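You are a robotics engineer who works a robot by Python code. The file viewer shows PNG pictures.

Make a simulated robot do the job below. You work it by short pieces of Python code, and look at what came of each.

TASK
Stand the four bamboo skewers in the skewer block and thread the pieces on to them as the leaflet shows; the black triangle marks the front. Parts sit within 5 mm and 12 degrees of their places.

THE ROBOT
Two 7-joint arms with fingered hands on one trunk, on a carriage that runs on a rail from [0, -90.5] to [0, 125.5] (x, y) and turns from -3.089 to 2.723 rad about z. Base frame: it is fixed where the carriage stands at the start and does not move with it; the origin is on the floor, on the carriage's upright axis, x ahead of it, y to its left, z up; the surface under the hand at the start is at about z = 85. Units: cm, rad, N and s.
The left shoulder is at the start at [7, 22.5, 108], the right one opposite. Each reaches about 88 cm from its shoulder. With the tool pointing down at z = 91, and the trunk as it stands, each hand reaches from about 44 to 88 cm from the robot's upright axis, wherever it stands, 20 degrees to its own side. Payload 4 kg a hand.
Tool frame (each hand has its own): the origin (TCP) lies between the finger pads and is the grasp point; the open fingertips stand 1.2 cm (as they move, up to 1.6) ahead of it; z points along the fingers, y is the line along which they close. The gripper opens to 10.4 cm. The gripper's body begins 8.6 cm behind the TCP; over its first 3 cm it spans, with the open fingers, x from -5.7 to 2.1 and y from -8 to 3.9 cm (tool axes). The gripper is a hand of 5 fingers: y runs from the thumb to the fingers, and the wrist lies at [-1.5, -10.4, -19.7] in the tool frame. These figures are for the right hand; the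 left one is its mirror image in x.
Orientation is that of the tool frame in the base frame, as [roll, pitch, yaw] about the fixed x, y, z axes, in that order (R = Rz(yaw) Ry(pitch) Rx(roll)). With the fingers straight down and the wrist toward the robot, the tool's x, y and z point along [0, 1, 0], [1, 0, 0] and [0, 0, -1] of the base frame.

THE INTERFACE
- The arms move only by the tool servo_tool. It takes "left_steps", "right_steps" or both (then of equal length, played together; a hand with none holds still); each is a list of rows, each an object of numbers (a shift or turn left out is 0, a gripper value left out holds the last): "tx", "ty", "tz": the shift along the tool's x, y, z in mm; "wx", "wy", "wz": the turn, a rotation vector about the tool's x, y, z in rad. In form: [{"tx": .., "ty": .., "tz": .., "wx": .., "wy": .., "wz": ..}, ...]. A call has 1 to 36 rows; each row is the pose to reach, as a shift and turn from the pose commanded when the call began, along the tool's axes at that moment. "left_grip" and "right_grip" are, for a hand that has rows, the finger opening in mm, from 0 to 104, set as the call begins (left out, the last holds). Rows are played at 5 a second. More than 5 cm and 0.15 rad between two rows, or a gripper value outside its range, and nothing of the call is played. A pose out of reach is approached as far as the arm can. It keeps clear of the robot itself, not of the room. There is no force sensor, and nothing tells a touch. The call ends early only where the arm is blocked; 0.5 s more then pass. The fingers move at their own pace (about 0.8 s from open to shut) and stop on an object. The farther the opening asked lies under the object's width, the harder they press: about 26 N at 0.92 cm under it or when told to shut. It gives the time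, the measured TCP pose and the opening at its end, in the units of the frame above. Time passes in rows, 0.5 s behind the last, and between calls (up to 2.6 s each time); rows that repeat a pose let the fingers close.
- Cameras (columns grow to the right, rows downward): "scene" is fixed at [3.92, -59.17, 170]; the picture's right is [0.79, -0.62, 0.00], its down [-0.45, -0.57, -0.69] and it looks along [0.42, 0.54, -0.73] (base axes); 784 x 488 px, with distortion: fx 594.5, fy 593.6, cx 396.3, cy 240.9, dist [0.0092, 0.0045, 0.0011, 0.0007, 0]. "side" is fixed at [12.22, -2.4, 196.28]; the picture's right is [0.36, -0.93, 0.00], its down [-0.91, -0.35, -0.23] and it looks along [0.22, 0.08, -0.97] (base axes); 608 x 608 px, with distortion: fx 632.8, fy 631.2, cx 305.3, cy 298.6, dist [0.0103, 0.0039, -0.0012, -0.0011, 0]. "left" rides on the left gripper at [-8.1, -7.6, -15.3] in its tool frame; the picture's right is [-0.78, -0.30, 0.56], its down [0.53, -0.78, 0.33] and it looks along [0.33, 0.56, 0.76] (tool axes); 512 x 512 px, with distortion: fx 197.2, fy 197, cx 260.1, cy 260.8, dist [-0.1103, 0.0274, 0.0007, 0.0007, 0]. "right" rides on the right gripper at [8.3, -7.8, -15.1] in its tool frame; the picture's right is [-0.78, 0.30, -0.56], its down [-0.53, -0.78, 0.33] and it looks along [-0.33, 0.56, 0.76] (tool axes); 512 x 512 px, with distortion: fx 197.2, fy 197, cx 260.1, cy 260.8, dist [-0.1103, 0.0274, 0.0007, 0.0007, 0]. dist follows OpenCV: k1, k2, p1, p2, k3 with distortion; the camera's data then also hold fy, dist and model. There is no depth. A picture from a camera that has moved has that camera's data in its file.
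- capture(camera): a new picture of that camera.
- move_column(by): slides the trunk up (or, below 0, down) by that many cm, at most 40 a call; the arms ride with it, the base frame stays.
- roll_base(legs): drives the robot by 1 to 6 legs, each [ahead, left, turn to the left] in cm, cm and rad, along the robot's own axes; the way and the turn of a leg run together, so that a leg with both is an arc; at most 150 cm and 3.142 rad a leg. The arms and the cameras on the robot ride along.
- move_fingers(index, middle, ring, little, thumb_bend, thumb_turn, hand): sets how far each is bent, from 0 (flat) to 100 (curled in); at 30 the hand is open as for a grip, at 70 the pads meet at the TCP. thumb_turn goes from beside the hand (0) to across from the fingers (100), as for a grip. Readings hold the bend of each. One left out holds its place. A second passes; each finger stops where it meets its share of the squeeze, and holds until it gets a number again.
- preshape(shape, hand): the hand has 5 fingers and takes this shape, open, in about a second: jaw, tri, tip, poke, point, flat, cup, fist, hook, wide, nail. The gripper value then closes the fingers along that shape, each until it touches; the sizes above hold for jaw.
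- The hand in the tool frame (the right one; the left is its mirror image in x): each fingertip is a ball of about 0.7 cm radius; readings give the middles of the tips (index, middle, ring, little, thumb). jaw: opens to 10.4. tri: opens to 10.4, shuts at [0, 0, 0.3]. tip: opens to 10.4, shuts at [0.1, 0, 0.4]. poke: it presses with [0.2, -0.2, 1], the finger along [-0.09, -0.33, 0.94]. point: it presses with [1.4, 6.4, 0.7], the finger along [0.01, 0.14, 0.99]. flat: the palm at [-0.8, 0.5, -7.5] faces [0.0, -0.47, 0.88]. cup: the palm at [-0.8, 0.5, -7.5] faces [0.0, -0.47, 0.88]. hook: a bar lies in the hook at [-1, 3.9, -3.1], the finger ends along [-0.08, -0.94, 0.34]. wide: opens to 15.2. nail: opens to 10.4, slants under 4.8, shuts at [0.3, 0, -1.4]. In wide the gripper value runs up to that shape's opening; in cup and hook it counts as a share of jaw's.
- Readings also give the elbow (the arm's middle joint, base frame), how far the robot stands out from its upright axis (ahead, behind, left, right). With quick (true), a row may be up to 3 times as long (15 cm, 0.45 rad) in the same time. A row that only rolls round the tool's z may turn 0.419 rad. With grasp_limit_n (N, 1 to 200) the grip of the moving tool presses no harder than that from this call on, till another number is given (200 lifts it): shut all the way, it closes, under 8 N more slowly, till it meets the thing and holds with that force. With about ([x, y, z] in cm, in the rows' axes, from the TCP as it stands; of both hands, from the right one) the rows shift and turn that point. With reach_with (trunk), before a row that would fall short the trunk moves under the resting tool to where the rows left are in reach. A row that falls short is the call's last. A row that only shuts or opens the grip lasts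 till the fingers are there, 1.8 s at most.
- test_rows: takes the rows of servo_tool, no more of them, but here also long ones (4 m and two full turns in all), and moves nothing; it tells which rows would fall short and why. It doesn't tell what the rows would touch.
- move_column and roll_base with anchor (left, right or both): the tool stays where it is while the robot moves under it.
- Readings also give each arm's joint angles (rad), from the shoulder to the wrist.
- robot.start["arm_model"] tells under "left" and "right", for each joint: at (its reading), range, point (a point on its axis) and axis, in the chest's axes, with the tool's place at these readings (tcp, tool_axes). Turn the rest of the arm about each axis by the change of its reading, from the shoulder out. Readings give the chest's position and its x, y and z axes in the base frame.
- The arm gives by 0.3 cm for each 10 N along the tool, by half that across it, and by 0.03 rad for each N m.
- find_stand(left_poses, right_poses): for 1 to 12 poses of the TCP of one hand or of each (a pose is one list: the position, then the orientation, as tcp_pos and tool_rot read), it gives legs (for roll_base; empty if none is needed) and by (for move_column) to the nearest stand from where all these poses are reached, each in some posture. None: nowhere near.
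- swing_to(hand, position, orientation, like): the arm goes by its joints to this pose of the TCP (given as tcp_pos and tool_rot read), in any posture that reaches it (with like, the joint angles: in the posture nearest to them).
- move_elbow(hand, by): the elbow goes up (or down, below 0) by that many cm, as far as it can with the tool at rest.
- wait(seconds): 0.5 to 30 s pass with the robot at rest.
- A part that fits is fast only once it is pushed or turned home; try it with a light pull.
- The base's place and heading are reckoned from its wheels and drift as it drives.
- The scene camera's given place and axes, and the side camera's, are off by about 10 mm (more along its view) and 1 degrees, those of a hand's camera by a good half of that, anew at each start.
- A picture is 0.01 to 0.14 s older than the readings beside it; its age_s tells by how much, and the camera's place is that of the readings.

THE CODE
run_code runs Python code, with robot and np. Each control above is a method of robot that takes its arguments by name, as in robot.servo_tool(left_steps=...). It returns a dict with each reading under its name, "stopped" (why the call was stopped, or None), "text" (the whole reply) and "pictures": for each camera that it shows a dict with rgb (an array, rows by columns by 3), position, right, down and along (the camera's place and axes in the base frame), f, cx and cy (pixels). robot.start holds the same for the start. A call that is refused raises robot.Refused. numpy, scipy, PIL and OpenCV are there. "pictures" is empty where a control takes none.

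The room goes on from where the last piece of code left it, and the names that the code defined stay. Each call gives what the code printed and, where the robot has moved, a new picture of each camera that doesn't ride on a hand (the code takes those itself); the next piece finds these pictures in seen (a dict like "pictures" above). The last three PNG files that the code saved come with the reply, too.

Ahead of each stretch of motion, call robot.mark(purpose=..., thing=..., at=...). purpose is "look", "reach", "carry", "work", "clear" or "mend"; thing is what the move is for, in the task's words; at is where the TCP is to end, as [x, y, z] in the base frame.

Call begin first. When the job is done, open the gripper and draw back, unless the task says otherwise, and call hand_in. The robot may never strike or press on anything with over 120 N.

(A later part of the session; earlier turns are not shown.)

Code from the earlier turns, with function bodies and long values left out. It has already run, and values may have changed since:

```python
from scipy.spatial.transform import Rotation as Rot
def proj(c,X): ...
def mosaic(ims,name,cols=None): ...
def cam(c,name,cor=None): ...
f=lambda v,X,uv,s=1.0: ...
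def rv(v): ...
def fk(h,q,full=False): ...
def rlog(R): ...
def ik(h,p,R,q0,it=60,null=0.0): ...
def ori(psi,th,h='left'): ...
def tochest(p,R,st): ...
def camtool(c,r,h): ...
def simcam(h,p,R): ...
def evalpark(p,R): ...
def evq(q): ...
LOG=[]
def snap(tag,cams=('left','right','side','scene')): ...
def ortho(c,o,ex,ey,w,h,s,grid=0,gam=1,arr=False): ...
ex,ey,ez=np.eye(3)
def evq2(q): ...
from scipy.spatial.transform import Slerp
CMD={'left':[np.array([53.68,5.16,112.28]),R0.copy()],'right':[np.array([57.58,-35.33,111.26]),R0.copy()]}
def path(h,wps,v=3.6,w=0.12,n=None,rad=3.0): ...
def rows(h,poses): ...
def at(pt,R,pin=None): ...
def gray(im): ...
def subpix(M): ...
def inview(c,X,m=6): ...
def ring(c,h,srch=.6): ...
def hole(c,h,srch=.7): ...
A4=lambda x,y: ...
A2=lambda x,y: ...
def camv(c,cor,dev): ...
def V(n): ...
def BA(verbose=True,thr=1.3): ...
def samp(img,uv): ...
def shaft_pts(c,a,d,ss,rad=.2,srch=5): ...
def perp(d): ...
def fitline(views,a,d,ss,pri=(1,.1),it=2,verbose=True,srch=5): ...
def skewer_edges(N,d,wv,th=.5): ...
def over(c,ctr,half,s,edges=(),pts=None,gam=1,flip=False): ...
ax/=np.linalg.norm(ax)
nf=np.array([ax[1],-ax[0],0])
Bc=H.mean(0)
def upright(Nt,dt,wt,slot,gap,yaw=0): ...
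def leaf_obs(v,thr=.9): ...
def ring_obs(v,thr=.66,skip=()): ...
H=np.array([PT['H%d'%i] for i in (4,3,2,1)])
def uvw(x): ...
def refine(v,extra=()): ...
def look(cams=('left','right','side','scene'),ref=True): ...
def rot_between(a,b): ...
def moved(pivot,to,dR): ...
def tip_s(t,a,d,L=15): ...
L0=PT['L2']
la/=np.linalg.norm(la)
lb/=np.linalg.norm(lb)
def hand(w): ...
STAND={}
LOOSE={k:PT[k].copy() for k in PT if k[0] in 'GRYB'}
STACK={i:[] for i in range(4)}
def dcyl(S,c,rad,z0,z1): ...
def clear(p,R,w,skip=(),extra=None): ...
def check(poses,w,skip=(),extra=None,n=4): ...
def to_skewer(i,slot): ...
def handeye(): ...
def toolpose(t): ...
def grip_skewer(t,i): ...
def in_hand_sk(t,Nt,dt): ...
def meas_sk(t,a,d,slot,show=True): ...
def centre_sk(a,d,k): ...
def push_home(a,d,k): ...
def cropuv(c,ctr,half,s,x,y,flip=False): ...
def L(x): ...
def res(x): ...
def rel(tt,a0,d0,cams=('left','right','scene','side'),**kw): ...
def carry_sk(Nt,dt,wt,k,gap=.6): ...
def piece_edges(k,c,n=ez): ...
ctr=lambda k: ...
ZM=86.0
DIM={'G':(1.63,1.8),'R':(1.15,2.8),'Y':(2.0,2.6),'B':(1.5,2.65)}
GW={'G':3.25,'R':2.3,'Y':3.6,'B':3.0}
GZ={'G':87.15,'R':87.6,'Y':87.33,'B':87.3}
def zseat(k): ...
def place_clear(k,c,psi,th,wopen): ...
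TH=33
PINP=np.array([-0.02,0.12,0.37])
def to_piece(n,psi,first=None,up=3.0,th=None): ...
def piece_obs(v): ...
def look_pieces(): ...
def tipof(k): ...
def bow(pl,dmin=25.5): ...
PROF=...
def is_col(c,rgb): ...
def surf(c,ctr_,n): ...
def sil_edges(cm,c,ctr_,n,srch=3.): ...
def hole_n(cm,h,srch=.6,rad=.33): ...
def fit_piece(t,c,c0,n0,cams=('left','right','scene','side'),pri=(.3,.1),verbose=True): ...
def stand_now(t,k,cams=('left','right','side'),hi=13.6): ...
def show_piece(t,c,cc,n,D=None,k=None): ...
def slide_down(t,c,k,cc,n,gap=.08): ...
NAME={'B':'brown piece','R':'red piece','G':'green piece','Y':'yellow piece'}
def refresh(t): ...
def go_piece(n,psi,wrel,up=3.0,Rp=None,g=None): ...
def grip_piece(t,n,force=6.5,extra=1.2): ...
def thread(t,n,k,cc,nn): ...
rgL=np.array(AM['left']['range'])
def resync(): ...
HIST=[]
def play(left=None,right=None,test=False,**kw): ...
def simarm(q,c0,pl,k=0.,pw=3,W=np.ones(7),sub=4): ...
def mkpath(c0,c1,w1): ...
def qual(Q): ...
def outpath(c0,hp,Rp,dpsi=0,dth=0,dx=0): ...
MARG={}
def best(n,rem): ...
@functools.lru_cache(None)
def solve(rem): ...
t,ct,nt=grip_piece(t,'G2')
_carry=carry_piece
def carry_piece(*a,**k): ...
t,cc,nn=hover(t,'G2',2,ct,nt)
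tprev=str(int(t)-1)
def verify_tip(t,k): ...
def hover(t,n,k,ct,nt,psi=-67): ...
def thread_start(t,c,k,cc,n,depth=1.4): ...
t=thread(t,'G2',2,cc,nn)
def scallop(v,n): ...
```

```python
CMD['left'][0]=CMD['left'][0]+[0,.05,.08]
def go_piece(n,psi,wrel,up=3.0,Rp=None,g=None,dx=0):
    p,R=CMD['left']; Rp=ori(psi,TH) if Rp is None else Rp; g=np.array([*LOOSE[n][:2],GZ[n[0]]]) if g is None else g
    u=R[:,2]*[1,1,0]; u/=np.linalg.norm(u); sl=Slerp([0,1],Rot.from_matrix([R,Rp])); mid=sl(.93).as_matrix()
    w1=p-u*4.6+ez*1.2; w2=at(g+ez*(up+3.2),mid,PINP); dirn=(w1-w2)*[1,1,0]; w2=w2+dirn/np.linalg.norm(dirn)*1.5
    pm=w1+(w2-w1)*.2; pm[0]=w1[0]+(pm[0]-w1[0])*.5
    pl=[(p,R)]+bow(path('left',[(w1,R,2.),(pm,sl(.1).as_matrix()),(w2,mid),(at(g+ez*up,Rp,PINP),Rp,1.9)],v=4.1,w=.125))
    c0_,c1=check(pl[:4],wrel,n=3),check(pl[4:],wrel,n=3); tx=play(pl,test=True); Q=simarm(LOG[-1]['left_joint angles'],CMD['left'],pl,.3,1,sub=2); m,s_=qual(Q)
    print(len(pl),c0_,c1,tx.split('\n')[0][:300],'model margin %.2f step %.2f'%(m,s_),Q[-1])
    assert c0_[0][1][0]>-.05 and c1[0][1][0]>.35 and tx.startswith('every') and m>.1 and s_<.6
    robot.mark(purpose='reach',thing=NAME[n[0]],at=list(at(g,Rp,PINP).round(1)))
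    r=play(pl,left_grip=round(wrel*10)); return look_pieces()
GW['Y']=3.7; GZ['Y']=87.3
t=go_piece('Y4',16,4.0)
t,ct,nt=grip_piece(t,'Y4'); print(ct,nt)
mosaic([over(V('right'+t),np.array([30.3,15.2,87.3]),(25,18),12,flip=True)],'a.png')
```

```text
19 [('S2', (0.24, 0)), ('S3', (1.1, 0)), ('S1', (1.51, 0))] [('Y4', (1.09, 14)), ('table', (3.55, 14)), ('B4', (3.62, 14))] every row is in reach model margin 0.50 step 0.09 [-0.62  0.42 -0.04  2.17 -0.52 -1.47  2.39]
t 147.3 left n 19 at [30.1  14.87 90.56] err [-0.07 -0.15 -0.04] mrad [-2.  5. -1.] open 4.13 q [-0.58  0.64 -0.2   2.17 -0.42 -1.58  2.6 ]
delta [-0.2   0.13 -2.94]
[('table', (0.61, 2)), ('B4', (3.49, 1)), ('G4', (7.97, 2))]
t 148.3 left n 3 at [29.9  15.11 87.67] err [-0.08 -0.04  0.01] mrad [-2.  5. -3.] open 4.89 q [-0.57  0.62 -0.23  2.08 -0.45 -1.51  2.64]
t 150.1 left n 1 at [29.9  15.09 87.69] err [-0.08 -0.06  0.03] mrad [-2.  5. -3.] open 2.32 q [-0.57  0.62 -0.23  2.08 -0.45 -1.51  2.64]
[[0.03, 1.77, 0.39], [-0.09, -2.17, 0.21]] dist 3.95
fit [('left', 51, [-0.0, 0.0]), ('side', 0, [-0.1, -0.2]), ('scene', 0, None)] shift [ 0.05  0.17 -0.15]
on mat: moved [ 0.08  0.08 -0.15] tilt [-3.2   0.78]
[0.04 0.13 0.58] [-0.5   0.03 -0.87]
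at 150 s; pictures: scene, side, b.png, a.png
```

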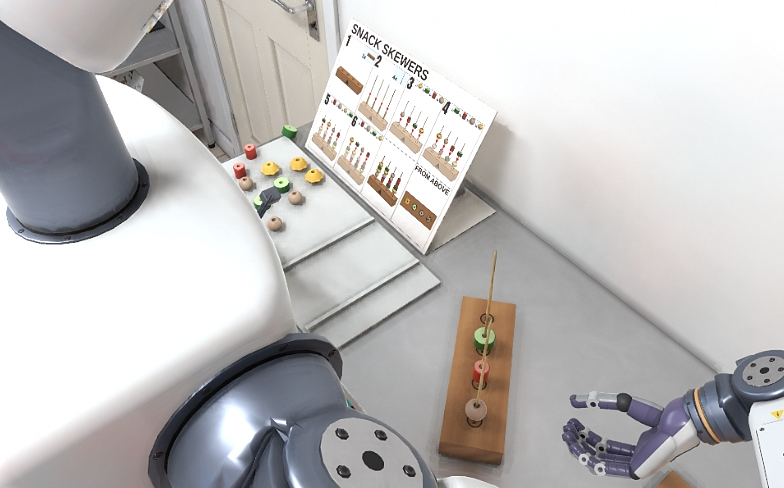

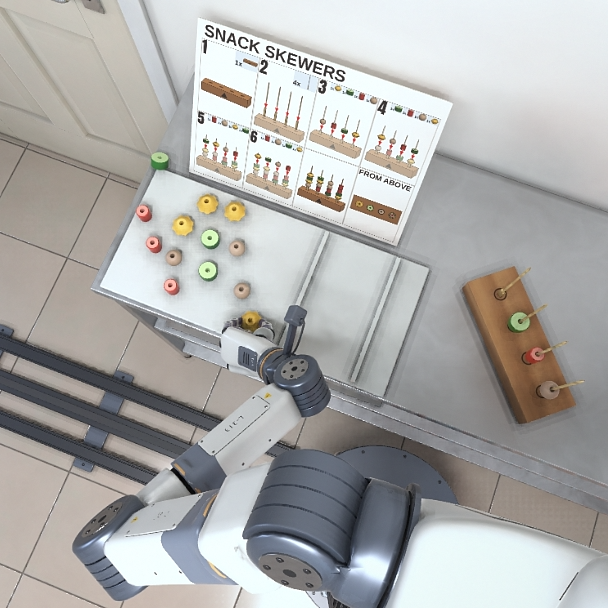

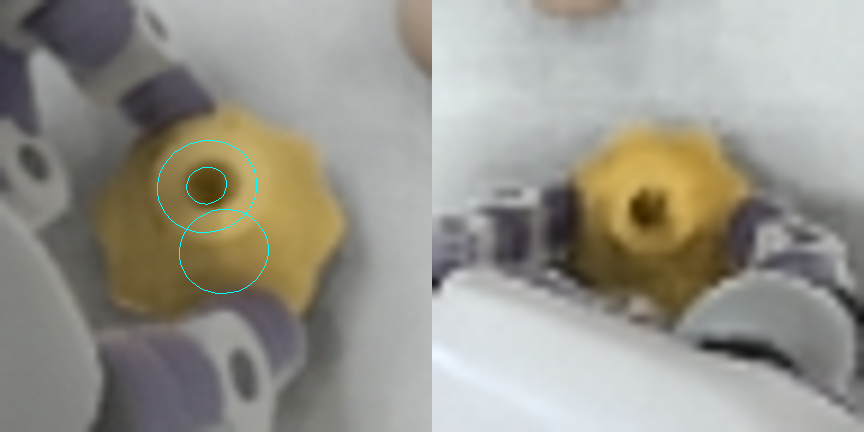

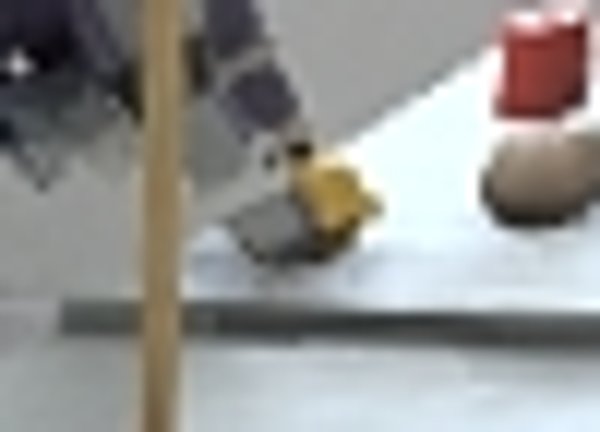

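```python
import inspect
print(ct,nt)
t,cc,nn=hover(t,'Y4',3,ct,nt)
```

```text
[0.04 0.13 0.58] [-0.5   0.03 -0.87]
skewer lean [-1.7   0.14] foot [-0.04  0.    2.  ]
19 step 3.5 [('table', (-0.12, 0)), ('S3', (-0.05, 18)), ('B4', (2.49, 0))] [('S3', (1.35, 14)), ('B4', (3.68, 0))] every row is in reach
model: margin 0.33 step 0.11 [ 0.43  0.34 -0.76  2.21  0.04 -1.61  1.44]
t 154.3 left n 19 at [ 49.76 -23.77 109.24] err [ 0.12 -0.06 -0.03] mrad [-2. -2.  2.] open 2.2 q [ 0.44  0.35 -0.78  2.2   0.04 -1.6   1.46]
[[-0.1, 1.78, 0.38], [-0.14, -2.11, 0.28]]
fit [('left', 51, [-0.2, -0.2]), ('right', 80, None), ('scene', 23, [0.5, 0.0]), ('side', 0, None)] shift [-0.03 -0.09  0.19]
in hand [-0.12  0.07  0.45] [-0.52  0.01 -0.86] shaft px {'right': np.float64(-0.04), 'scene': np.float64(-0.17)} bore mouth - tip [ 0.21 -0.12  0.85] tilt [ 0.68 -1.6 ]
at 154 s; pictures: scene, side, a.png
```

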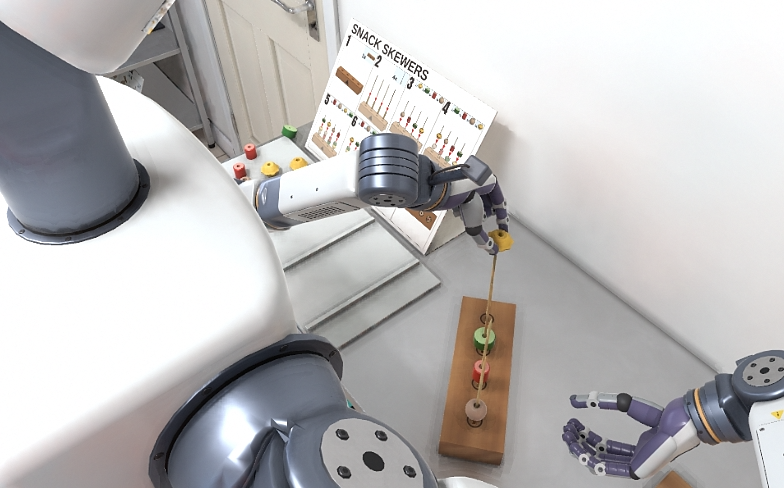

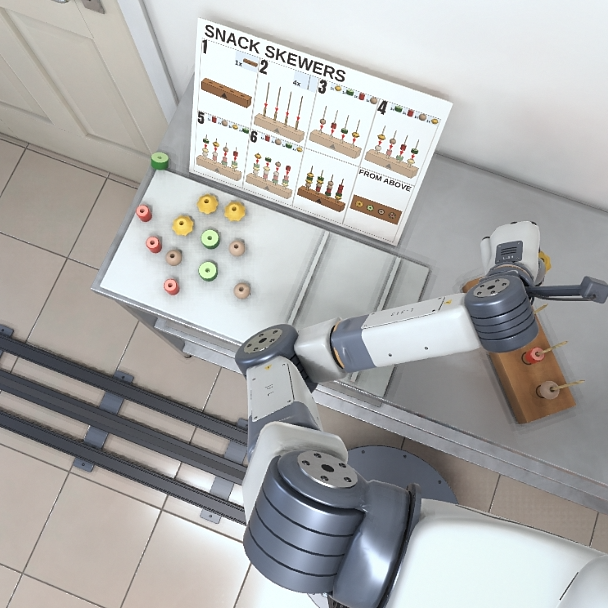

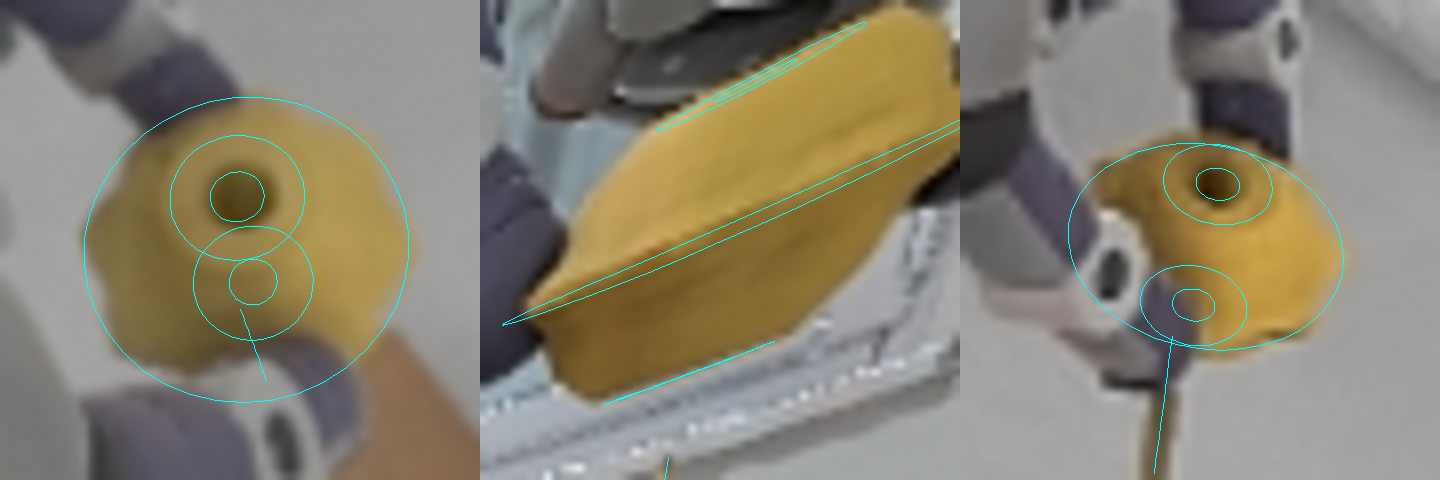

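```python
t=thread(t,'Y4',3,cc,nn); print(STACK, refresh(t))
```

```text
t 155.9 left n 6 at [ 49.63 -23.54 106.92] err [ 0.02 -0.12 -0.08] mrad [-5.  2.  2.] open 2.2 q [ 0.38  0.39 -0.77  2.19  0.05 -1.48  1.5 ]
[[-0.1, 1.78, 0.38], [-0.14, -2.11, 0.28]]
fit [('left', 53, [0.2, -0.2]), ('right', 66, None), ('scene', 23, [-0.1, -0.0]), ('side', 0, [-0.6, -0.0])] shift [-0.02 -0.02  0.02]
moved in hand [-0.02 -0.02 -0.01] turned 0.2 mouth under tip 1.49 centre off shaft [-0.06 -0.  ] shaft px {'right': np.float64(-0.02), 'scene': np.float64(-0.26)} tilt [-1.81  0.54]
[('S2', (1.31, 10)), ('block', (2.72, 10))] every row is in reach
t 158.4 left n 11 at [ 49.85 -23.94  93.59] err [-0.03 -0.15 -0.01] mrad [-3. -1.  0.] open 2.17 q [ 0.21  0.39 -0.84  1.9  -0.15 -1.09  1.59]
[[0.01, 1.85, 0.42], [-0.14, -2.11, 0.28]]
fit [('left', 13, None), ('right', 40, None), ('scene', 20, None), ('side', 0, None)] shift [-0.02  0.   -0.04]
moved in hand [ 0.03 -0.02  0.03] bottom over seat 0.17 centre off shaft [-0.02 -0.07] tilt [-0.15  0.04]
{0: ['B1'], 1: ['R4'], 2: ['G2'], 3: ['Y4']} []
at 158 s; pictures: scene, side, a.png
```

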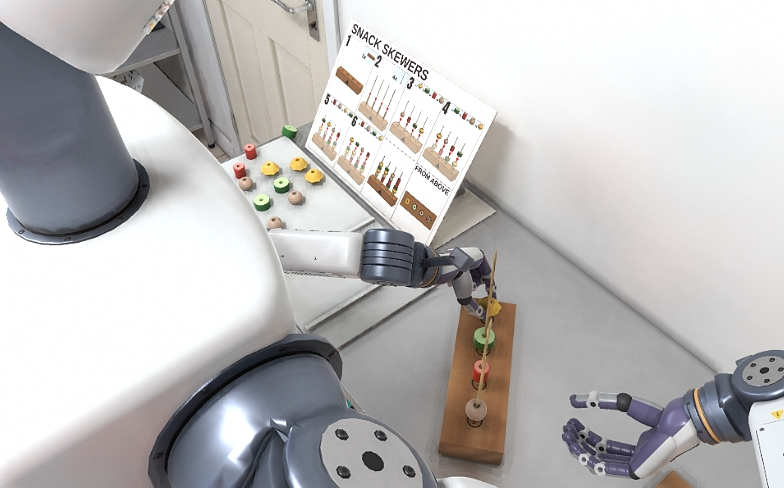

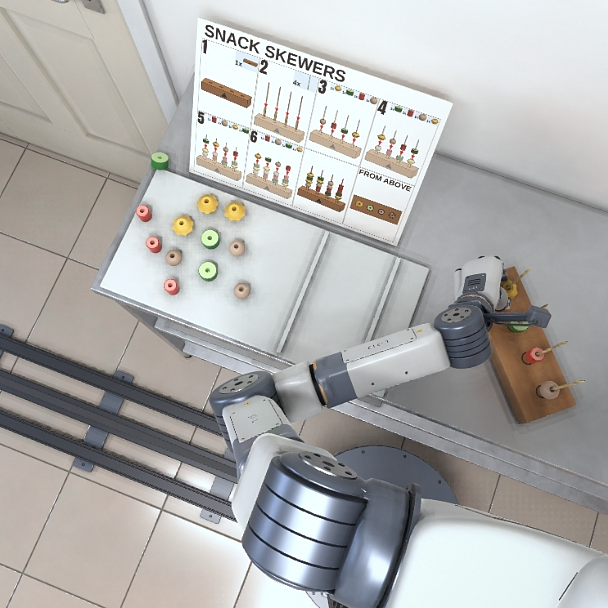

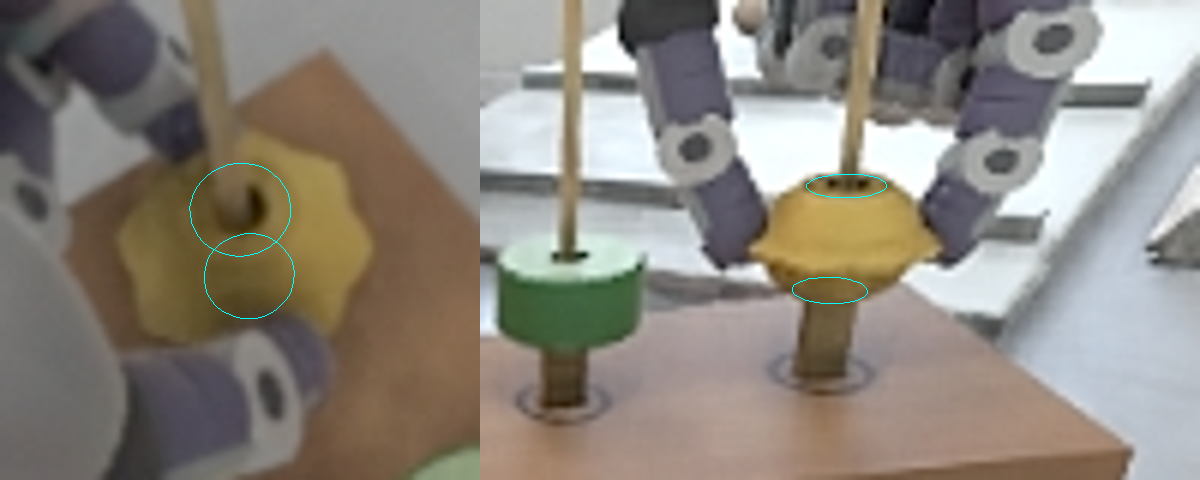

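```python
def clr(n,psi,w=None,rem=None):
    R=ori(psi,TH); g=np.array([*LOOSE[n][:2],GZ[n[0]]]); w=w or GW[n[0]]+1.2; o={}
    for up in (0,.9,2.1,3):
        for k,v in clear(at(g+ez*up,R,PINP),R,w,skip=[n,'table']).items():
            if rem is None or k in rem or k not in LOOSE: o[k]=min(o.get(k,9),round(float(v),2))
    return sorted(o.items(),key=lambda t:t[1])[:3]
for n,pp in [('Y1',[-89.5,-70,-60,-52,-44.5,0.5,45.5]),('Y2',[-67.5,-60,-50,-22.5,22.5]),('Y3',[59.5,14.5,-30.5,-75.5])]:
    for psi in pp: print(n,psi,clr(n,psi))
for n in ('Y1','Y2','Y3'): print(n,scallop('side'+t,n))
```

```text
Y1 -89.5 [('Y3', -0.36), ('G3', 1.75), ('leaflet', 1.86)]
Y1 -70 [('Y3', 0.32), ('G3', 1.12), ('leaflet', 2.04)]
Y1 -60 [('Y3', 0.52), ('G3', 0.92), ('Y2', 2.18)]
Y1 -52 [('Y3', -0.08), ('G3', 0.86), ('Y2', 1.71)]
Y1 -44.5 [('Y3', -0.36), ('G3', 0.91), ('Y2', 1.27)]
Y1 0.5 [('Y3', -1.01), ('Y2', -0.84), ('G3', 0.87)]
Y1 45.5 [('Y2', -0.39), ('Y3', -0.33), ('G3', -0.08)]
Y2 -67.5 [('Y1', -1.01), ('Y3', 1.09), ('B3', 1.41)]
Y2 -60 [('Y1', -1.01), ('Y3', 0.84), ('B3', 1.14)]
Y2 -50 [('Y1', -1.01), ('Y3', 0.51), ('B3', 0.95)]
Y2 -22.5 [('Y1', -0.72), ('G3', 0.08), ('Y3', 0.87)]
Y2 22.5 [('B3', -0.63), ('Y1', -0.29), ('G3', 0.01)]
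Y3 59.5 [('B2', -0.07), ('Y1', -0.03), ('G3', 0.68)]
Y3 14.5 [('B2', -0.88), ('G3', -0.03), ('R2', 0.0)]
Y3 -30.5 [('R2', -0.85), ('G3', 0.64), ('B2', 1.22)]
Y3 -75.5 [('R1', -0.94), ('B2', 0.36), ('R2', 1.14)]
Y1 (8, np.float64(1.89), np.float64(0.05), 'points at 23')
Y2 (8, np.float64(1.91), np.float64(0.05), 'points at 45')
Y3 (8, np.float64(1.92), np.float64(0.05), 'points at 37')
at 158 s; pictures: none, as the robot has not moved
```

```python
t=go_piece('Y1',-60,4.3); print(refresh(t))
p,R=toolpose(t); mosaic([over(V('left'+t),LOOSE['Y1'],70,4,[],gam=.7),over(V('right'+t),np.array([*H[2][:2],95]),(150,70),3,[],flip=True,gam=.8)],'a.png')
```

```text
19 [('S3', (0.17, 0)), ('S2', (1.06, 0)), ('block', (2.71, 0))] [('Y1', (1.15, 14)), ('G3', (2.56, 14)), ('Y2', (2.6, 14))] every row is in reach model margin 0.75 step 0.68 [ 0.74  1.36 -1.62  1.17  0.5   0.3   1.85]
Traceback (most recent call last):
  File "code93", line 1, in <module>
    t=go_piece('Y1',-60,4.3); print(refresh(t))
  File "code87", line 11, in go_piece
    assert c0_[0][1][0]>-.05 and c1[0][1][0]>.35 and tx.startswith('every') and m>.1 and s_<.6
           ^^^^^^^^^^^^^^^^^^^^^^^^^^^^^^^^^^^^^^^^^^^^^^^^^^^^^^^^^^^^^^^^^^^^^^^^^^^^^^^^^^^
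AssertionError
at 158 s; pictures: scene, side
```

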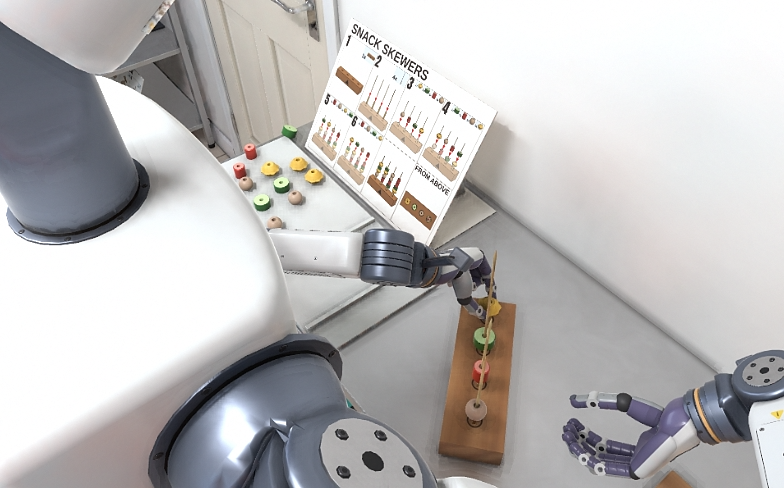

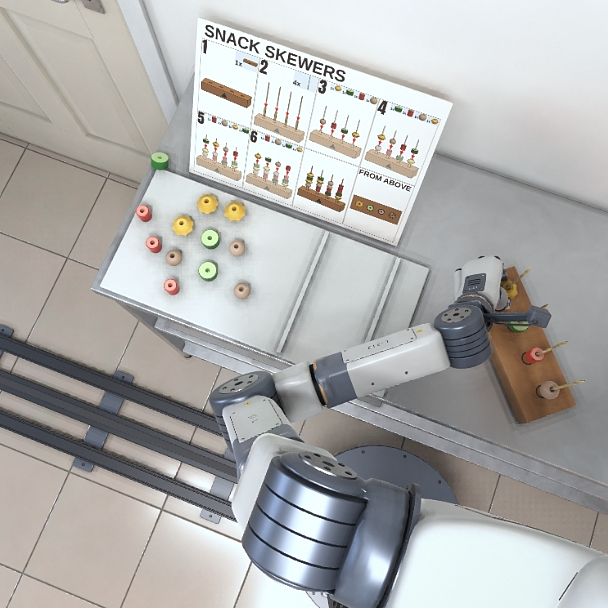

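```python
def plan_go(n,psi,up=3.0,Rp=None,g=None):
    p,R=CMD['left']; Rp=ori(psi,TH) if Rp is None else Rp; g=np.array([*LOOSE[n][:2],GZ[n[0]]]) if g is None else g
    u=R[:,2]*[1,1,0]; u/=np.linalg.norm(u); sl=Slerp([0,1],Rot.from_matrix([R,Rp])); mid=sl(.93).as_matrix()
    w1=p-u*4.6+ez*1.2; w2=at(g+ez*(up+3.2),mid,PINP); dirn=(w1-w2)*[1,1,0]; w2=w2+dirn/np.linalg.norm(dirn)*1.5
    pm=w1+(w2-w1)*.2; pm[0]=w1[0]+(pm[0]-w1[0])*.5
    return [(p,R)]+bow(path('left',[(w1,R,2.),(pm,sl(.1).as_matrix()),(w2,mid),(at(g+ez*up,Rp,PINP),Rp,1.9)],v=4.1,w=.125))
pl=plan_go('Y1',-60); Q=simarm(LOG[-1]['left_joint angles'],CMD['left'],pl,.3,1,sub=2)
for a,q in zip(pl,Q): print(a[0],q)
```

```text
[ 49.88 -23.79  93.6 ] [ 0.2   0.39 -0.83  1.9  -0.15 -1.09  1.58]
[ 49.6  -23.2   93.77] [ 0.19  0.41 -0.82  1.92 -0.14 -1.09  1.58]
[ 48.89 -21.63  94.22] [ 0.17  0.46 -0.8   1.97 -0.12 -1.09  1.58]
[ 48.19 -19.6   94.64] [ 0.14  0.51 -0.78  2.02 -0.09 -1.08  1.58]
[ 47.96 -16.23  94.73] [ 0.11  0.61 -0.73  2.05 -0.04 -1.03  1.58]
[ 47.96 -12.18  94.65] [ 0.07  0.71 -0.68  2.06  0.03 -0.95  1.58]
[47.97 -8.13 94.57] [ 0.04  0.82 -0.62  2.06  0.1  -0.86  1.59]
[47.97 -4.08 94.49] [-0.01  0.92 -0.57  2.04  0.16 -0.77  1.6 ]
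[47.98 -0.03 94.4 ] [-0.05  1.01 -0.52  2.    0.22 -0.67  1.61]
[47.99  4.02 94.32] [-0.1   1.1  -0.48  1.95  0.28 -0.56  1.62]
[48.    8.07 94.24] [-0.14  1.18 -0.45  1.89  0.35 -0.45  1.62]
[48.   12.12 94.16] [-0.17  1.26 -0.44  1.82  0.42 -0.33  1.61]
[48.01 16.17 94.08] [-0.16  1.33 -0.48  1.73  0.51 -0.21  1.59]
[48.02 20.22 93.99] [-0.04  1.4  -0.64  1.63  0.66 -0.09  1.51]
[48.03 24.27 93.91] [ 0.54  1.46 -1.32  1.51  0.77  0.06  1.51]
[48.03 28.11 93.73] [ 0.84  1.45 -1.67  1.38  0.52  0.18  1.81]
[48.04 30.25 92.7 ] [ 0.83  1.42 -1.68  1.27  0.47  0.25  1.87]
[48.04 31.   91.18] [ 0.77  1.38 -1.64  1.2   0.5   0.28  1.85]
[48.04 31.27 90.6 ] [ 0.74  1.36 -1.62  1.17  0.5   0.3   1.85]
at 158 s; pictures: none, as the robot has not moved
```

```python
print([ (h[3].round(2).tolist()) for h in HIST if h[3][1]>1.15])
def resample(pl,c0,q0,lim=.33):
    """slow down where the joints would have to move fast"""
    Q=np.vstack([q0,simarm(q0,c0,pl,.3,1,sub=2)]); d=np.maximum(1,np.abs(np.diff(Q,axis=0)).max(1)/lim)
    if d.max()<=1: return pl
    s=np.concatenate([[0],np.cumsum(d)]); n=int(np.ceil(s[-1])); P=np.array([c0[0]]+[a[0] for a in pl]); sl=Slerp(s,Rot.from_matrix([c0[1]]+[a[1] for a in pl]))
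    return [(np.array([np.interp(x,s,P[:,j]) for j in range(3)]),sl(x).as_matrix()) for x in np.minimum(np.arange(1,n+1)*s[-1]/n,s[-1])]
q0=np.array(LOG[-1]['left_joint angles'])
pl2=resample(pl,CMD['left'],q0); Q=simarm(q0,CMD['left'],pl2,.3,1,sub=2); print(len(pl2),qual(Q))
for a,q in zip(pl2[10:],Q[10:]): print(a[0],q)
# way back
sv=[x.copy() for x in CMD['left']]
Rp=ori(-60,TH); g=np.array([*LOOSE['Y1'][:2],GZ['Y']]); pg=at(g,Rp,PINP); Q2=simarm(Q[-1],pl2[-1],[(pg,Rp)]*4,.3,1,sub=2)
CMD['left']=[pg,Rp]
R=ori(-67,TH); pt=tipof(0)+ez*2-R@ct; sl=Slerp([0,1],Rot.from_matrix([Rp,R])); dirn=(pg-pt)*[1,1,0]; dirn/=np.linalg.norm(dirn)
pb=bow(path('left',[(pg+ez*4.5,Rp,2.3),(pt+dirn*6+ez*1.7,sl(.95).as_matrix()),(pt,R,2.)],v=3.9,w=.12))
Q3=simarm(Q2[-1],CMD['left'],pb,.3,1,sub=2); CMD['left']=sv
print(qual(Q3))
for a,q in zip(pb,Q3): print(a[0],q)
print(rgL)
```

```text
[]
21 (np.float64(0.7551448185391789), np.float64(0.4493239236657165))
[47.99  6.15 94.28] [-0.13  1.14 -0.46  1.92  0.32 -0.5   1.62]
[48.   10.03 94.2 ] [-0.16  1.22 -0.44  1.86  0.38 -0.39  1.62]
[48.01 13.9  94.12] [-0.17  1.29 -0.45  1.78  0.46 -0.28  1.6 ]
[48.02 17.78 94.04] [-0.14  1.36 -0.52  1.69  0.56 -0.17  1.56]
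[48.02 20.92 93.98] [ 0.    1.41 -0.7   1.61  0.7  -0.06  1.49]
[48.02 22.81 93.94] [ 0.25  1.45 -0.99  1.55  0.8   0.01  1.43]
[48.03 25.08 93.87] [ 0.65  1.46 -1.44  1.48  0.71  0.09  1.59]
[48.04 28.39 93.59] [ 0.82  1.45 -1.65  1.37  0.49  0.19  1.83]
[48.04 30.32 92.56] [ 0.81  1.41 -1.65  1.27  0.46  0.25  1.88]
[48.04 31.01 91.15] [ 0.75  1.38 -1.62  1.2   0.48  0.28  1.86]
[48.04 31.27 90.6 ] [ 0.73  1.36 -1.6   1.17  0.48  0.3   1.86]
(np.float64(0.19751591537744462), np.float64(0.772334895877465))
[48.04 31.27 88.34] [ 0.61  1.3  -1.49  1.1   0.46  0.32  1.85]
[48.04 31.27 90.31] [ 0.65  1.35 -1.5   1.16  0.42  0.29  1.9 ]
[47.83 30.15 92.17] [ 0.66  1.41 -1.48  1.27  0.4   0.24  1.92]
[47.26 27.05 93.41] [ 0.55  1.46 -1.36  1.43  0.54  0.14  1.76]
[46.61 23.52 94.51] [ 0.    1.48 -0.77  1.58  1.08  0.03  1.17]
[45.96 19.98 95.6 ] [-0.56  1.28  0.01  1.72  1.06 -0.23  0.98]
[45.31 16.45 96.7 ] [-0.59  1.15  0.13  1.85  0.89 -0.39  1.04]
[44.72 12.91 97.8 ] [-0.57  1.05  0.16  1.97  0.77 -0.52  1.09]
[44.27  9.38 98.9 ] [-0.54  0.97  0.15  2.07  0.67 -0.64  1.14]
[43.94  5.84 99.99] [-0.49  0.91  0.11  2.16  0.58 -0.75  1.19]
[ 43.68   2.31 101.09] [-0.42  0.85  0.05  2.24  0.49 -0.86  1.23]
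[ 43.47  -1.23 102.19] [-0.35  0.8  -0.04  2.31  0.4  -0.97  1.27]
[ 43.26  -4.76 103.29] [-0.26  0.74 -0.14  2.37  0.32 -1.08  1.31]
[ 43.    -8.3  104.38] [-0.17  0.68 -0.25  2.41  0.23 -1.2   1.34]
[ 42.66 -11.83 105.48] [-0.09  0.6  -0.37  2.45  0.14 -1.32  1.37]
[ 42.21 -15.37 106.58] [-0.01  0.52 -0.49  2.47  0.06 -1.43  1.38]
[ 41.63 -18.91 107.68] [ 0.07  0.43 -0.61  2.47 -0.04 -1.54  1.4 ]
[ 40.79 -22.44 108.78] [ 0.13  0.33 -0.72  2.47 -0.13 -1.64  1.41]
[ 39.62 -25.98 109.87] [ 0.18  0.23 -0.84  2.45 -0.23 -1.73  1.42]
[ 38.32 -29.14 110.62] [ 0.21  0.14 -0.94  2.43 -0.31 -1.79  1.44]
[ 37.21 -31.31 110.42] [ 0.21  0.09 -1.01  2.4  -0.38 -1.81  1.46]
[ 36.35 -33.14 109.9 ] [ 0.2   0.06 -1.06  2.36 -0.43 -1.81  1.48]
[ 35.86 -34.76 109.43] [ 0.19  0.03 -1.1   2.32 -0.47 -1.8   1.5 ]
[ 35.75 -35.36 109.26] [ 0.18  0.01 -1.11  2.31 -0.48 -1.79  1.5 ]
[[-1.15  2.97]
 [-0.4   2.57]
 [-2.57  2.57]
 [ 0.03  2.51]
 [-2.86  2.86]
 [-2.01  2.01]
 [-3.    3.  ]]
at 158 s; pictures: none, as the robot has not moved
```

```python
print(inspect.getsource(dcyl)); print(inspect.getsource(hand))
def dprof(S,c,kind,z0):
    pr=np.array(PROF[kind],float); hh=pr[-1,0]
    if kind=='Y': pr=np.array([(-1.3,.8),(-.95,1.3),(-.3,1.65),(0,2.0),(.3,1.65),(.95,1.3),(1.3,.8)])
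    zz=np.linspace(-hh,hh,27); rr=np.interp(zz,pr[:,0],pr[:,1])
    rho=np.linalg.norm(S[:,:2]-c[:2],axis=1)
    d=np.hypot(np.maximum(rho[:,None]-rr,0),S[:,2:3]-(z0+hh+zz)).min(1)-S[:,3]
    return d.min()
def clear(p,R,w,skip=(),extra=None):
    Hs=hand(w); Hs=Hs if extra is None else np.vstack([Hs,extra]); S=Hs.copy(); S[:,:3]=p+Hs[:,:3]@R.T; o={}
    ont=S[:,0]>23; o['table']=(S[ont,2]-S[ont,3]-ZM).min() if ont.any() else 9
    q=np.abs(np.stack([(S[:,:3]-Bc)@ax,(S[:,:3]-Bc)@nf,S[:,2]-87.53],1))-[13,4.5,2.25]; o['block']=(np.linalg.norm(np.maximum(q,0),axis=1)+np.minimum(q.max(1),0)-S[:,3]).min()
    q=S[:,:3]-L0; q=np.abs(np.stack([q@la-21,q@lb-15,q@np.cross(la,lb)],1))-[21,15,.2]; o['leaflet']=(np.linalg.norm(np.maximum(q,0),axis=1)-S[:,3]).min()
    for i,(a,d) in STAND.items():
        o['S%d'%i]=dcyl(S,a+d*7,.3,89,106.8); z=91.8
        for k in STACK[i]: o['S%d'%i]=min(o['S%d'%i],dprof(S,a+d*(z+1.2-a[2]),k[0],z)); z+=DIM[k[0]][1]
    for k,c in LOOSE.items(): o[k]=dprof(S,c,k[0],ZM) if k!='G1' else dcyl(S,c,1.9,85.3,88.3)
    return {k:v for k,v in o.items() if k not in skip}
for n in ('Y1','Y2','Y3'):
    for psi in range(-50,61,10): print(n,psi,clr(n,psi,4.5),np.round(MARG[n,psi],2))
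```

```text
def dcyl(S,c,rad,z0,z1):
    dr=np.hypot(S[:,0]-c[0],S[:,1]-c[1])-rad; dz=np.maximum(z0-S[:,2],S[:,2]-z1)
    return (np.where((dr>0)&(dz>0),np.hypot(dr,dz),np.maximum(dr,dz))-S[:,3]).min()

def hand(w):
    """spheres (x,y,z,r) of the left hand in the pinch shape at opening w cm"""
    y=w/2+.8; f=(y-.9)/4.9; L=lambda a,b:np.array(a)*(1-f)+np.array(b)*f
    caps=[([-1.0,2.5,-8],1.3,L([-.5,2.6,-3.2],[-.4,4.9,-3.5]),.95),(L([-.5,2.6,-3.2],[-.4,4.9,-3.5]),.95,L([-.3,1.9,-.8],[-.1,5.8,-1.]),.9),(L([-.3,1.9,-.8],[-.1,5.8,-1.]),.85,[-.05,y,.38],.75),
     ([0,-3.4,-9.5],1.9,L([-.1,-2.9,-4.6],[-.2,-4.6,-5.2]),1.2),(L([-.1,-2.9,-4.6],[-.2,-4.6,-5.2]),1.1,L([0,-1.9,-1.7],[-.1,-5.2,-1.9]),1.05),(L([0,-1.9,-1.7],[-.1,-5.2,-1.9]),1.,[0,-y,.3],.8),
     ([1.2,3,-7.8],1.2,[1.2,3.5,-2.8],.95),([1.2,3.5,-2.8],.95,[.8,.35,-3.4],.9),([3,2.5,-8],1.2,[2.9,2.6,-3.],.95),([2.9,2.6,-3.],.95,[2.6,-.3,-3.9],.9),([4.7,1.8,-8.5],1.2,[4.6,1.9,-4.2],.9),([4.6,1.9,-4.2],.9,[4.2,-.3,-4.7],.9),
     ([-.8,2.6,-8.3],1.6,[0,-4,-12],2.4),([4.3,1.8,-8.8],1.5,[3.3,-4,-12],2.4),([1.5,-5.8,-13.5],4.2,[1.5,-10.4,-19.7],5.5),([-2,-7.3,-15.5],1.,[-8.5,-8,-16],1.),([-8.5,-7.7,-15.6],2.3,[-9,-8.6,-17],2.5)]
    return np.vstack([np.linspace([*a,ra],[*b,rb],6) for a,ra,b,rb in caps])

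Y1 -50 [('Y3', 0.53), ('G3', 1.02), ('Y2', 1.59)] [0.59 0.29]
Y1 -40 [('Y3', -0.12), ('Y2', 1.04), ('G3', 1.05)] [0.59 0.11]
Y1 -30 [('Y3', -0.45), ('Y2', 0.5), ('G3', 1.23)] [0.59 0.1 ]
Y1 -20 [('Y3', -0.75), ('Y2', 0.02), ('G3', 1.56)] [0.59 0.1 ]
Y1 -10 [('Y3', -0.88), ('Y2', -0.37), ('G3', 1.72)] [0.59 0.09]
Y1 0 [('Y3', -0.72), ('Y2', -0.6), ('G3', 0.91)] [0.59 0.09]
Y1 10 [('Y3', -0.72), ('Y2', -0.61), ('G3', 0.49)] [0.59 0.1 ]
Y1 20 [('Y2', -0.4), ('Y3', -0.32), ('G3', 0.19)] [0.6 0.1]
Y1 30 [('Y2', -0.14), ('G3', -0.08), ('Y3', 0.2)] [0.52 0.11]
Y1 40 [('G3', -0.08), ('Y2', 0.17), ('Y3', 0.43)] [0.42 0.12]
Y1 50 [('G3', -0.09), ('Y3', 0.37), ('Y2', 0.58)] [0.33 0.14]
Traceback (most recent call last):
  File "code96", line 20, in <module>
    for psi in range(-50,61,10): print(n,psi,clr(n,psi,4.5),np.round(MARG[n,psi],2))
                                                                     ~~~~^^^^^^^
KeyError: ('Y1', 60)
at 158 s; pictures: none, as the robot has not moved
```

```python
def cyc(n,psi,th,k):
    Rp=ori(psi,th); pl=plan_go(n,psi,Rp=Rp); Q=simarm(q0,CMD['left'],pl,.3,1,sub=2)
    sv=[x.copy() for x in CMD['left']]
    g=np.array([*LOOSE[n][:2],GZ[n[0]]]); pg=at(g,Rp,PINP); Q2=simarm(Q[-1],pl[-1],[(pg,Rp)]*4,.3,1,sub=2)
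    CMD['left']=[pg,Rp]
    R=ori(-67,th); pt=tipof(k)+ez*2-R@ct; sl=Slerp([0,1],Rot.from_matrix([Rp,R])); dirn=(pg-pt)*[1,1,0]; dirn/=np.linalg.norm(dirn)
    pb=bow(path('left',[(pg+ez*4.5,Rp,2.3),(pt+dirn*6+ez*1.7,sl(.95).as_matrix()),(pt,R,2.)],v=3.9,w=.12))
    Q3=simarm(Q2[-1],CMD['left'],pb,.3,1,sub=2); CMD['left']=sv
    return np.round(qual(Q),2),Q2[-1],np.round(qual(Q3),2),Q3[-1]
for psi in (-52,-50,-48,-46):
    print(psi,clr('Y1',psi,4.4),cyc('Y1',psi,33,0))
for n in ('Y2','Y3'):
    for psi in range(-70,61,10): print(n,psi,clr(n,psi,4.5,rem=['G3','B3','R1','Y3']+(['B2','R2'] if n=='Y2' else [])),np.round(MARG.get((n,psi),(0,0)),2))
```

```text
-52 [('Y3', 0.68), ('G3', 1.05), ('Y2', 1.7)] (array([0.75, 0.35]), array([ 0.37,  1.3 , -1.18,  1.18,  0.68,  0.15,  1.65]), array([0.18, 0.63]), array([ 0.2 ,  0.02, -1.12,  2.31, -0.47, -1.8 ,  1.52]))
-50 [('Y3', 0.53), ('G3', 1.05), ('Y2', 1.59)] (array([0.75, 0.28]), array([ 0.27,  1.29, -1.05,  1.2 ,  0.73,  0.11,  1.58]), array([0.18, 0.5 ]), array([ 0.21,  0.02, -1.12,  2.31, -0.46, -1.8 ,  1.52]))
-48 [('Y3', 0.38), ('G3', 1.05), ('Y2', 1.48)] (array([0.75, 0.2 ]), array([ 0.15,  1.27, -0.89,  1.23,  0.76,  0.05,  1.52]), array([0.18, 0.34]), array([ 0.21,  0.03, -1.12,  2.31, -0.46, -1.8 ,  1.53]))
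-46 [('Y3', 0.24), ('G3', 1.05), ('Y2', 1.37)] (array([0.75, 0.14]), array([ 0.04,  1.25, -0.71,  1.25,  0.75, -0.01,  1.49]), array([0.18, 0.25]), array([ 0.21,  0.02, -1.12,  2.31, -0.46, -1.8 ,  1.52]))
Y2 -70 [('G3', 1.41), ('B3', 1.74), ('leaflet', 1.88)] [0.61 0.88]
Y2 -60 [('B3', 1.58), ('Y3', 1.61), ('G3', 1.82)] [0.61 0.39]
Y2 -50 [('G3', 1.25), ('Y3', 1.28), ('B3', 1.46)] [0.6  0.11]
Y2 -40 [('G3', 0.63), ('Y3', 0.93), ('B3', 1.48)] [0.6 0.1]
Y2 -30 [('G3', 0.33), ('Y3', 1.06), ('B3', 1.69)] [0.6  0.09]
Y2 -20 [('G3', 0.01), ('Y3', 1.58), ('B3', 2.01)] [0.6  0.08]
Y2 -10 [('G3', -0.08), ('B3', 1.87), ('Y3', 2.42)] [0.6  0.08]
Y2 0 [('G3', -0.08), ('B3', 0.93), ('Y3', 2.93)] [0.6  0.08]
Y2 10 [('G3', -0.14), ('B3', 0.15), ('Y3', 3.27)] [0.61 0.08]
Y2 20 [('B3', -0.26), ('G3', -0.05), ('leaflet', 3.4)] [0.55 0.09]
Y2 30 [('B3', -0.59), ('G3', 0.37), ('leaflet', 2.94)] [0.44 0.1 ]
Y2 40 [('B3', -0.88), ('G3', 0.86), ('leaflet', 2.54)] [0.35 0.11]
Y2 50 [('B3', -0.61), ('G3', 1.12), ('leaflet', 2.19)] [0.26 0.12]
Y2 60 [('B3', 0.17), ('G3', 0.98), ('leaflet', 1.91)] [0 0]
Y3 -70 [('R1', -0.87), ('G3', 2.84), ('leaflet', 7.25)] [0.33 0.24]
Y3 -60 [('R1', -0.36), ('G3', 2.29), ('B3', 7.45)] [0.25 0.26]
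Y3 -50 [('R1', 0.39), ('G3', 1.74), ('B3', 6.93)] [0.24 0.21]
Y3 -40 [('R1', 1.02), ('G3', 1.22), ('B3', 6.47)] [0.29 0.12]
Y3 -30 [('G3', 0.75), ('R1', 1.25), ('B3', 6.08)] [0.37 0.11]
Y3 -20 [('G3', 0.38), ('R1', 1.56), ('B3', 5.79)] [0.45 0.11]
Y3 -10 [('G3', 0.13), ('R1', 1.96), ('B3', 5.53)] [0.53 0.1 ]
Y3 0 [('G3', -0.04), ('R1', 2.04), ('B3', 5.25)] [0.55 0.1 ]
Y3 10 [('G3', 0.01), ('R1', 2.24), ('B3', 5.08)] [0.55 0.1 ]
Y3 20 [('G3', 0.19), ('R1', 2.6), ('B3', 5.02)] [0.56 0.09]
Y3 30 [('G3', 0.51), ('R1', 3.09), ('B3', 5.05)] [0.57 0.1 ]
Y3 40 [('G3', 0.87), ('R1', 3.61), ('B3', 5.12)] [0.45 0.11]
Y3 50 [('G3', 1.14), ('R1', 4.05), ('B3', 4.61)] [0.35 0.12]
Y3 60 [('G3', 0.67), ('B3', 3.73), ('R1', 4.54)] [0 0]
at 158 s; pictures: none, as the robot has not moved
```

```python
t=go_piece('Y1',-48,4.3); print(refresh(t))
p,R=toolpose(t); mosaic([over(V('left'+t),LOOSE['Y1'],70,4,[],gam=.7),over(V('right'+t),np.array([*H[2][:2],95]),(150,70),3,[],flip=True,gam=.8)],'a.png')
```

```text
19 [('S3', (0.21, 0)), ('S2', (1.06, 0)), ('block', (2.71, 0))] [('Y1', (1.82, 14)), ('G3', (2.67, 14)), ('Y2', (2.85, 14))] every row is in reach model margin 0.75 step 0.20 [ 0.08  1.35 -0.79  1.32  0.74  0.01  1.57]
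t 163.5 left n 19 at [47.96 31.24 90.88] err [-0.06  0.02  0.28] mrad [ 2.  2. -1.] open 4.2 q [ 0.1   1.35 -0.82  1.32  0.56  0.01  1.75]
['R1', 'R2']
at 163 s; pictures: scene, side, a.png
```

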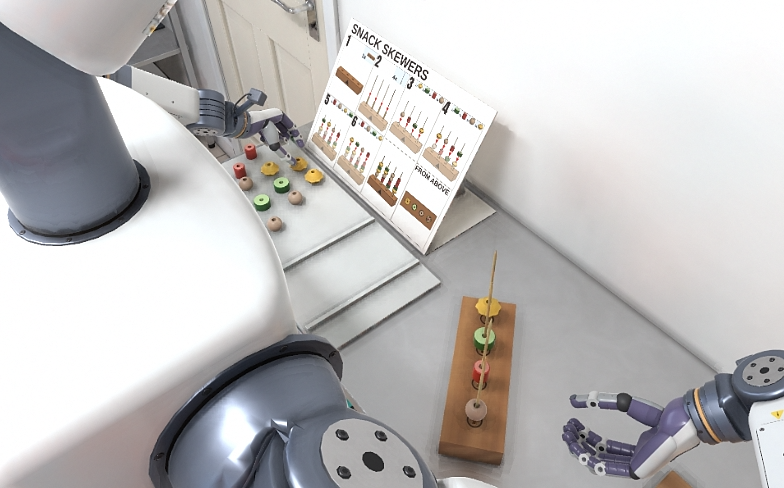

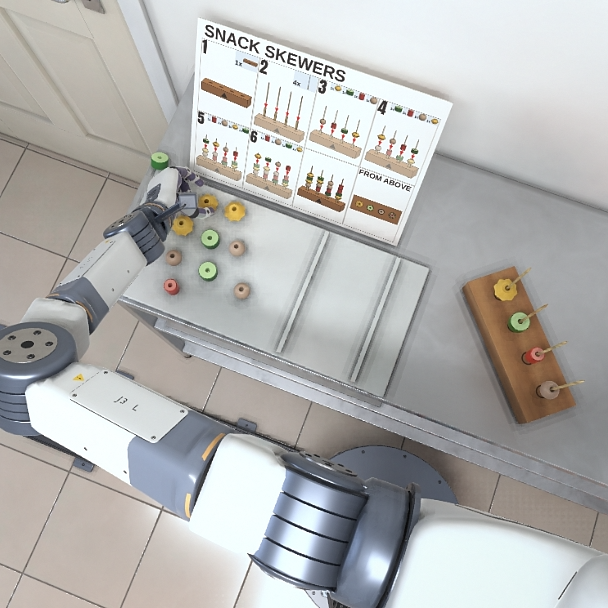

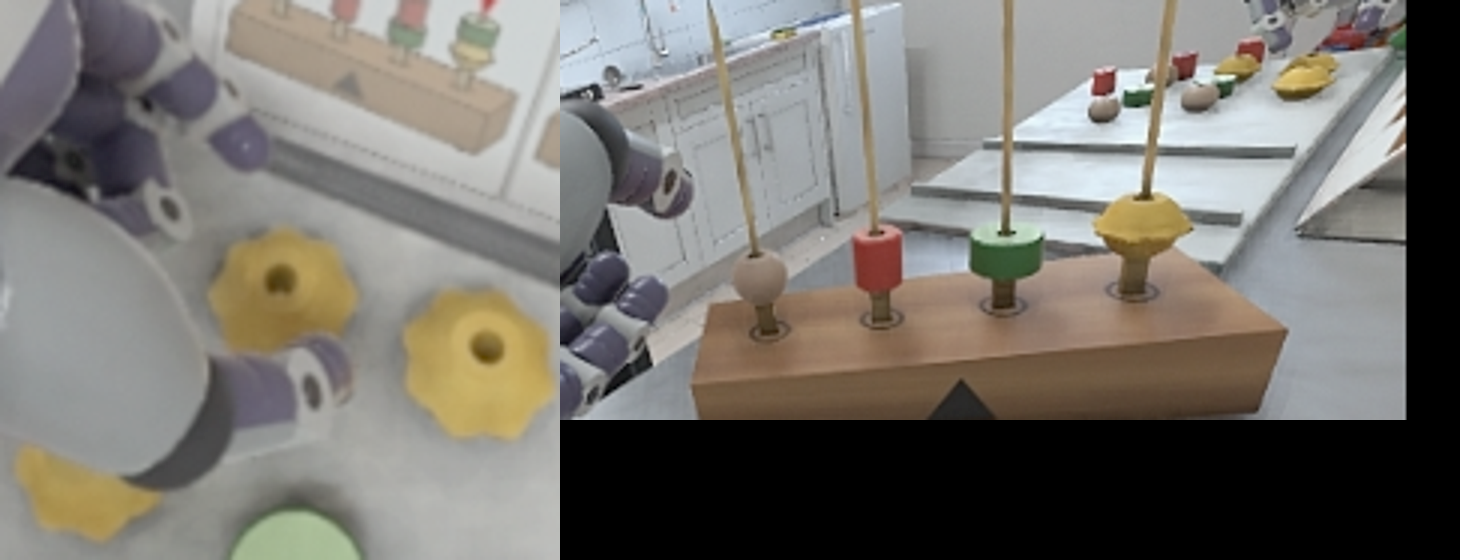

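```python
t,ct,nt=grip_piece(t,'Y1',extra=.75); print(ct,nt)
```

```text
delta [-0.18  0.05 -3.14]
[('Y3', (0.25, 2)), ('table', (0.41, 2)), ('G3', (0.85, 2))]
t 164.5 left n 3 at [47.84 31.19 87.52] err [ 0.01 -0.08  0.06] mrad [ 2.  1. -5.] open 4.2 q [ 0.12  1.27 -0.84  1.23  0.55  0.04  1.72]
t 166.1 left n 1 at [47.83 31.18 87.5 ] err [-0.   -0.09  0.04] mrad [ 1.  0. -3.] open 2.23 q [ 0.12  1.26 -0.84  1.23  0.55  0.04  1.72]
[[-0.01, 1.74, 0.45], [0.03, -2.11, 0.38]] dist 3.85
fit [('left', 46, [0.0, -0.0]), ('side', 0, [-0.0, -0.2]), ('scene', 20, [-0.2, 0.1])] shift [-0.14 -0.1  -0.03]
on mat: moved [-0.2  -0.15 -0.03] tilt [-1.56  0.05]
[-0.05  0.05  0.19] [-0.53 -0.02 -0.85]
at 166 s; pictures: scene, side, b.png
```

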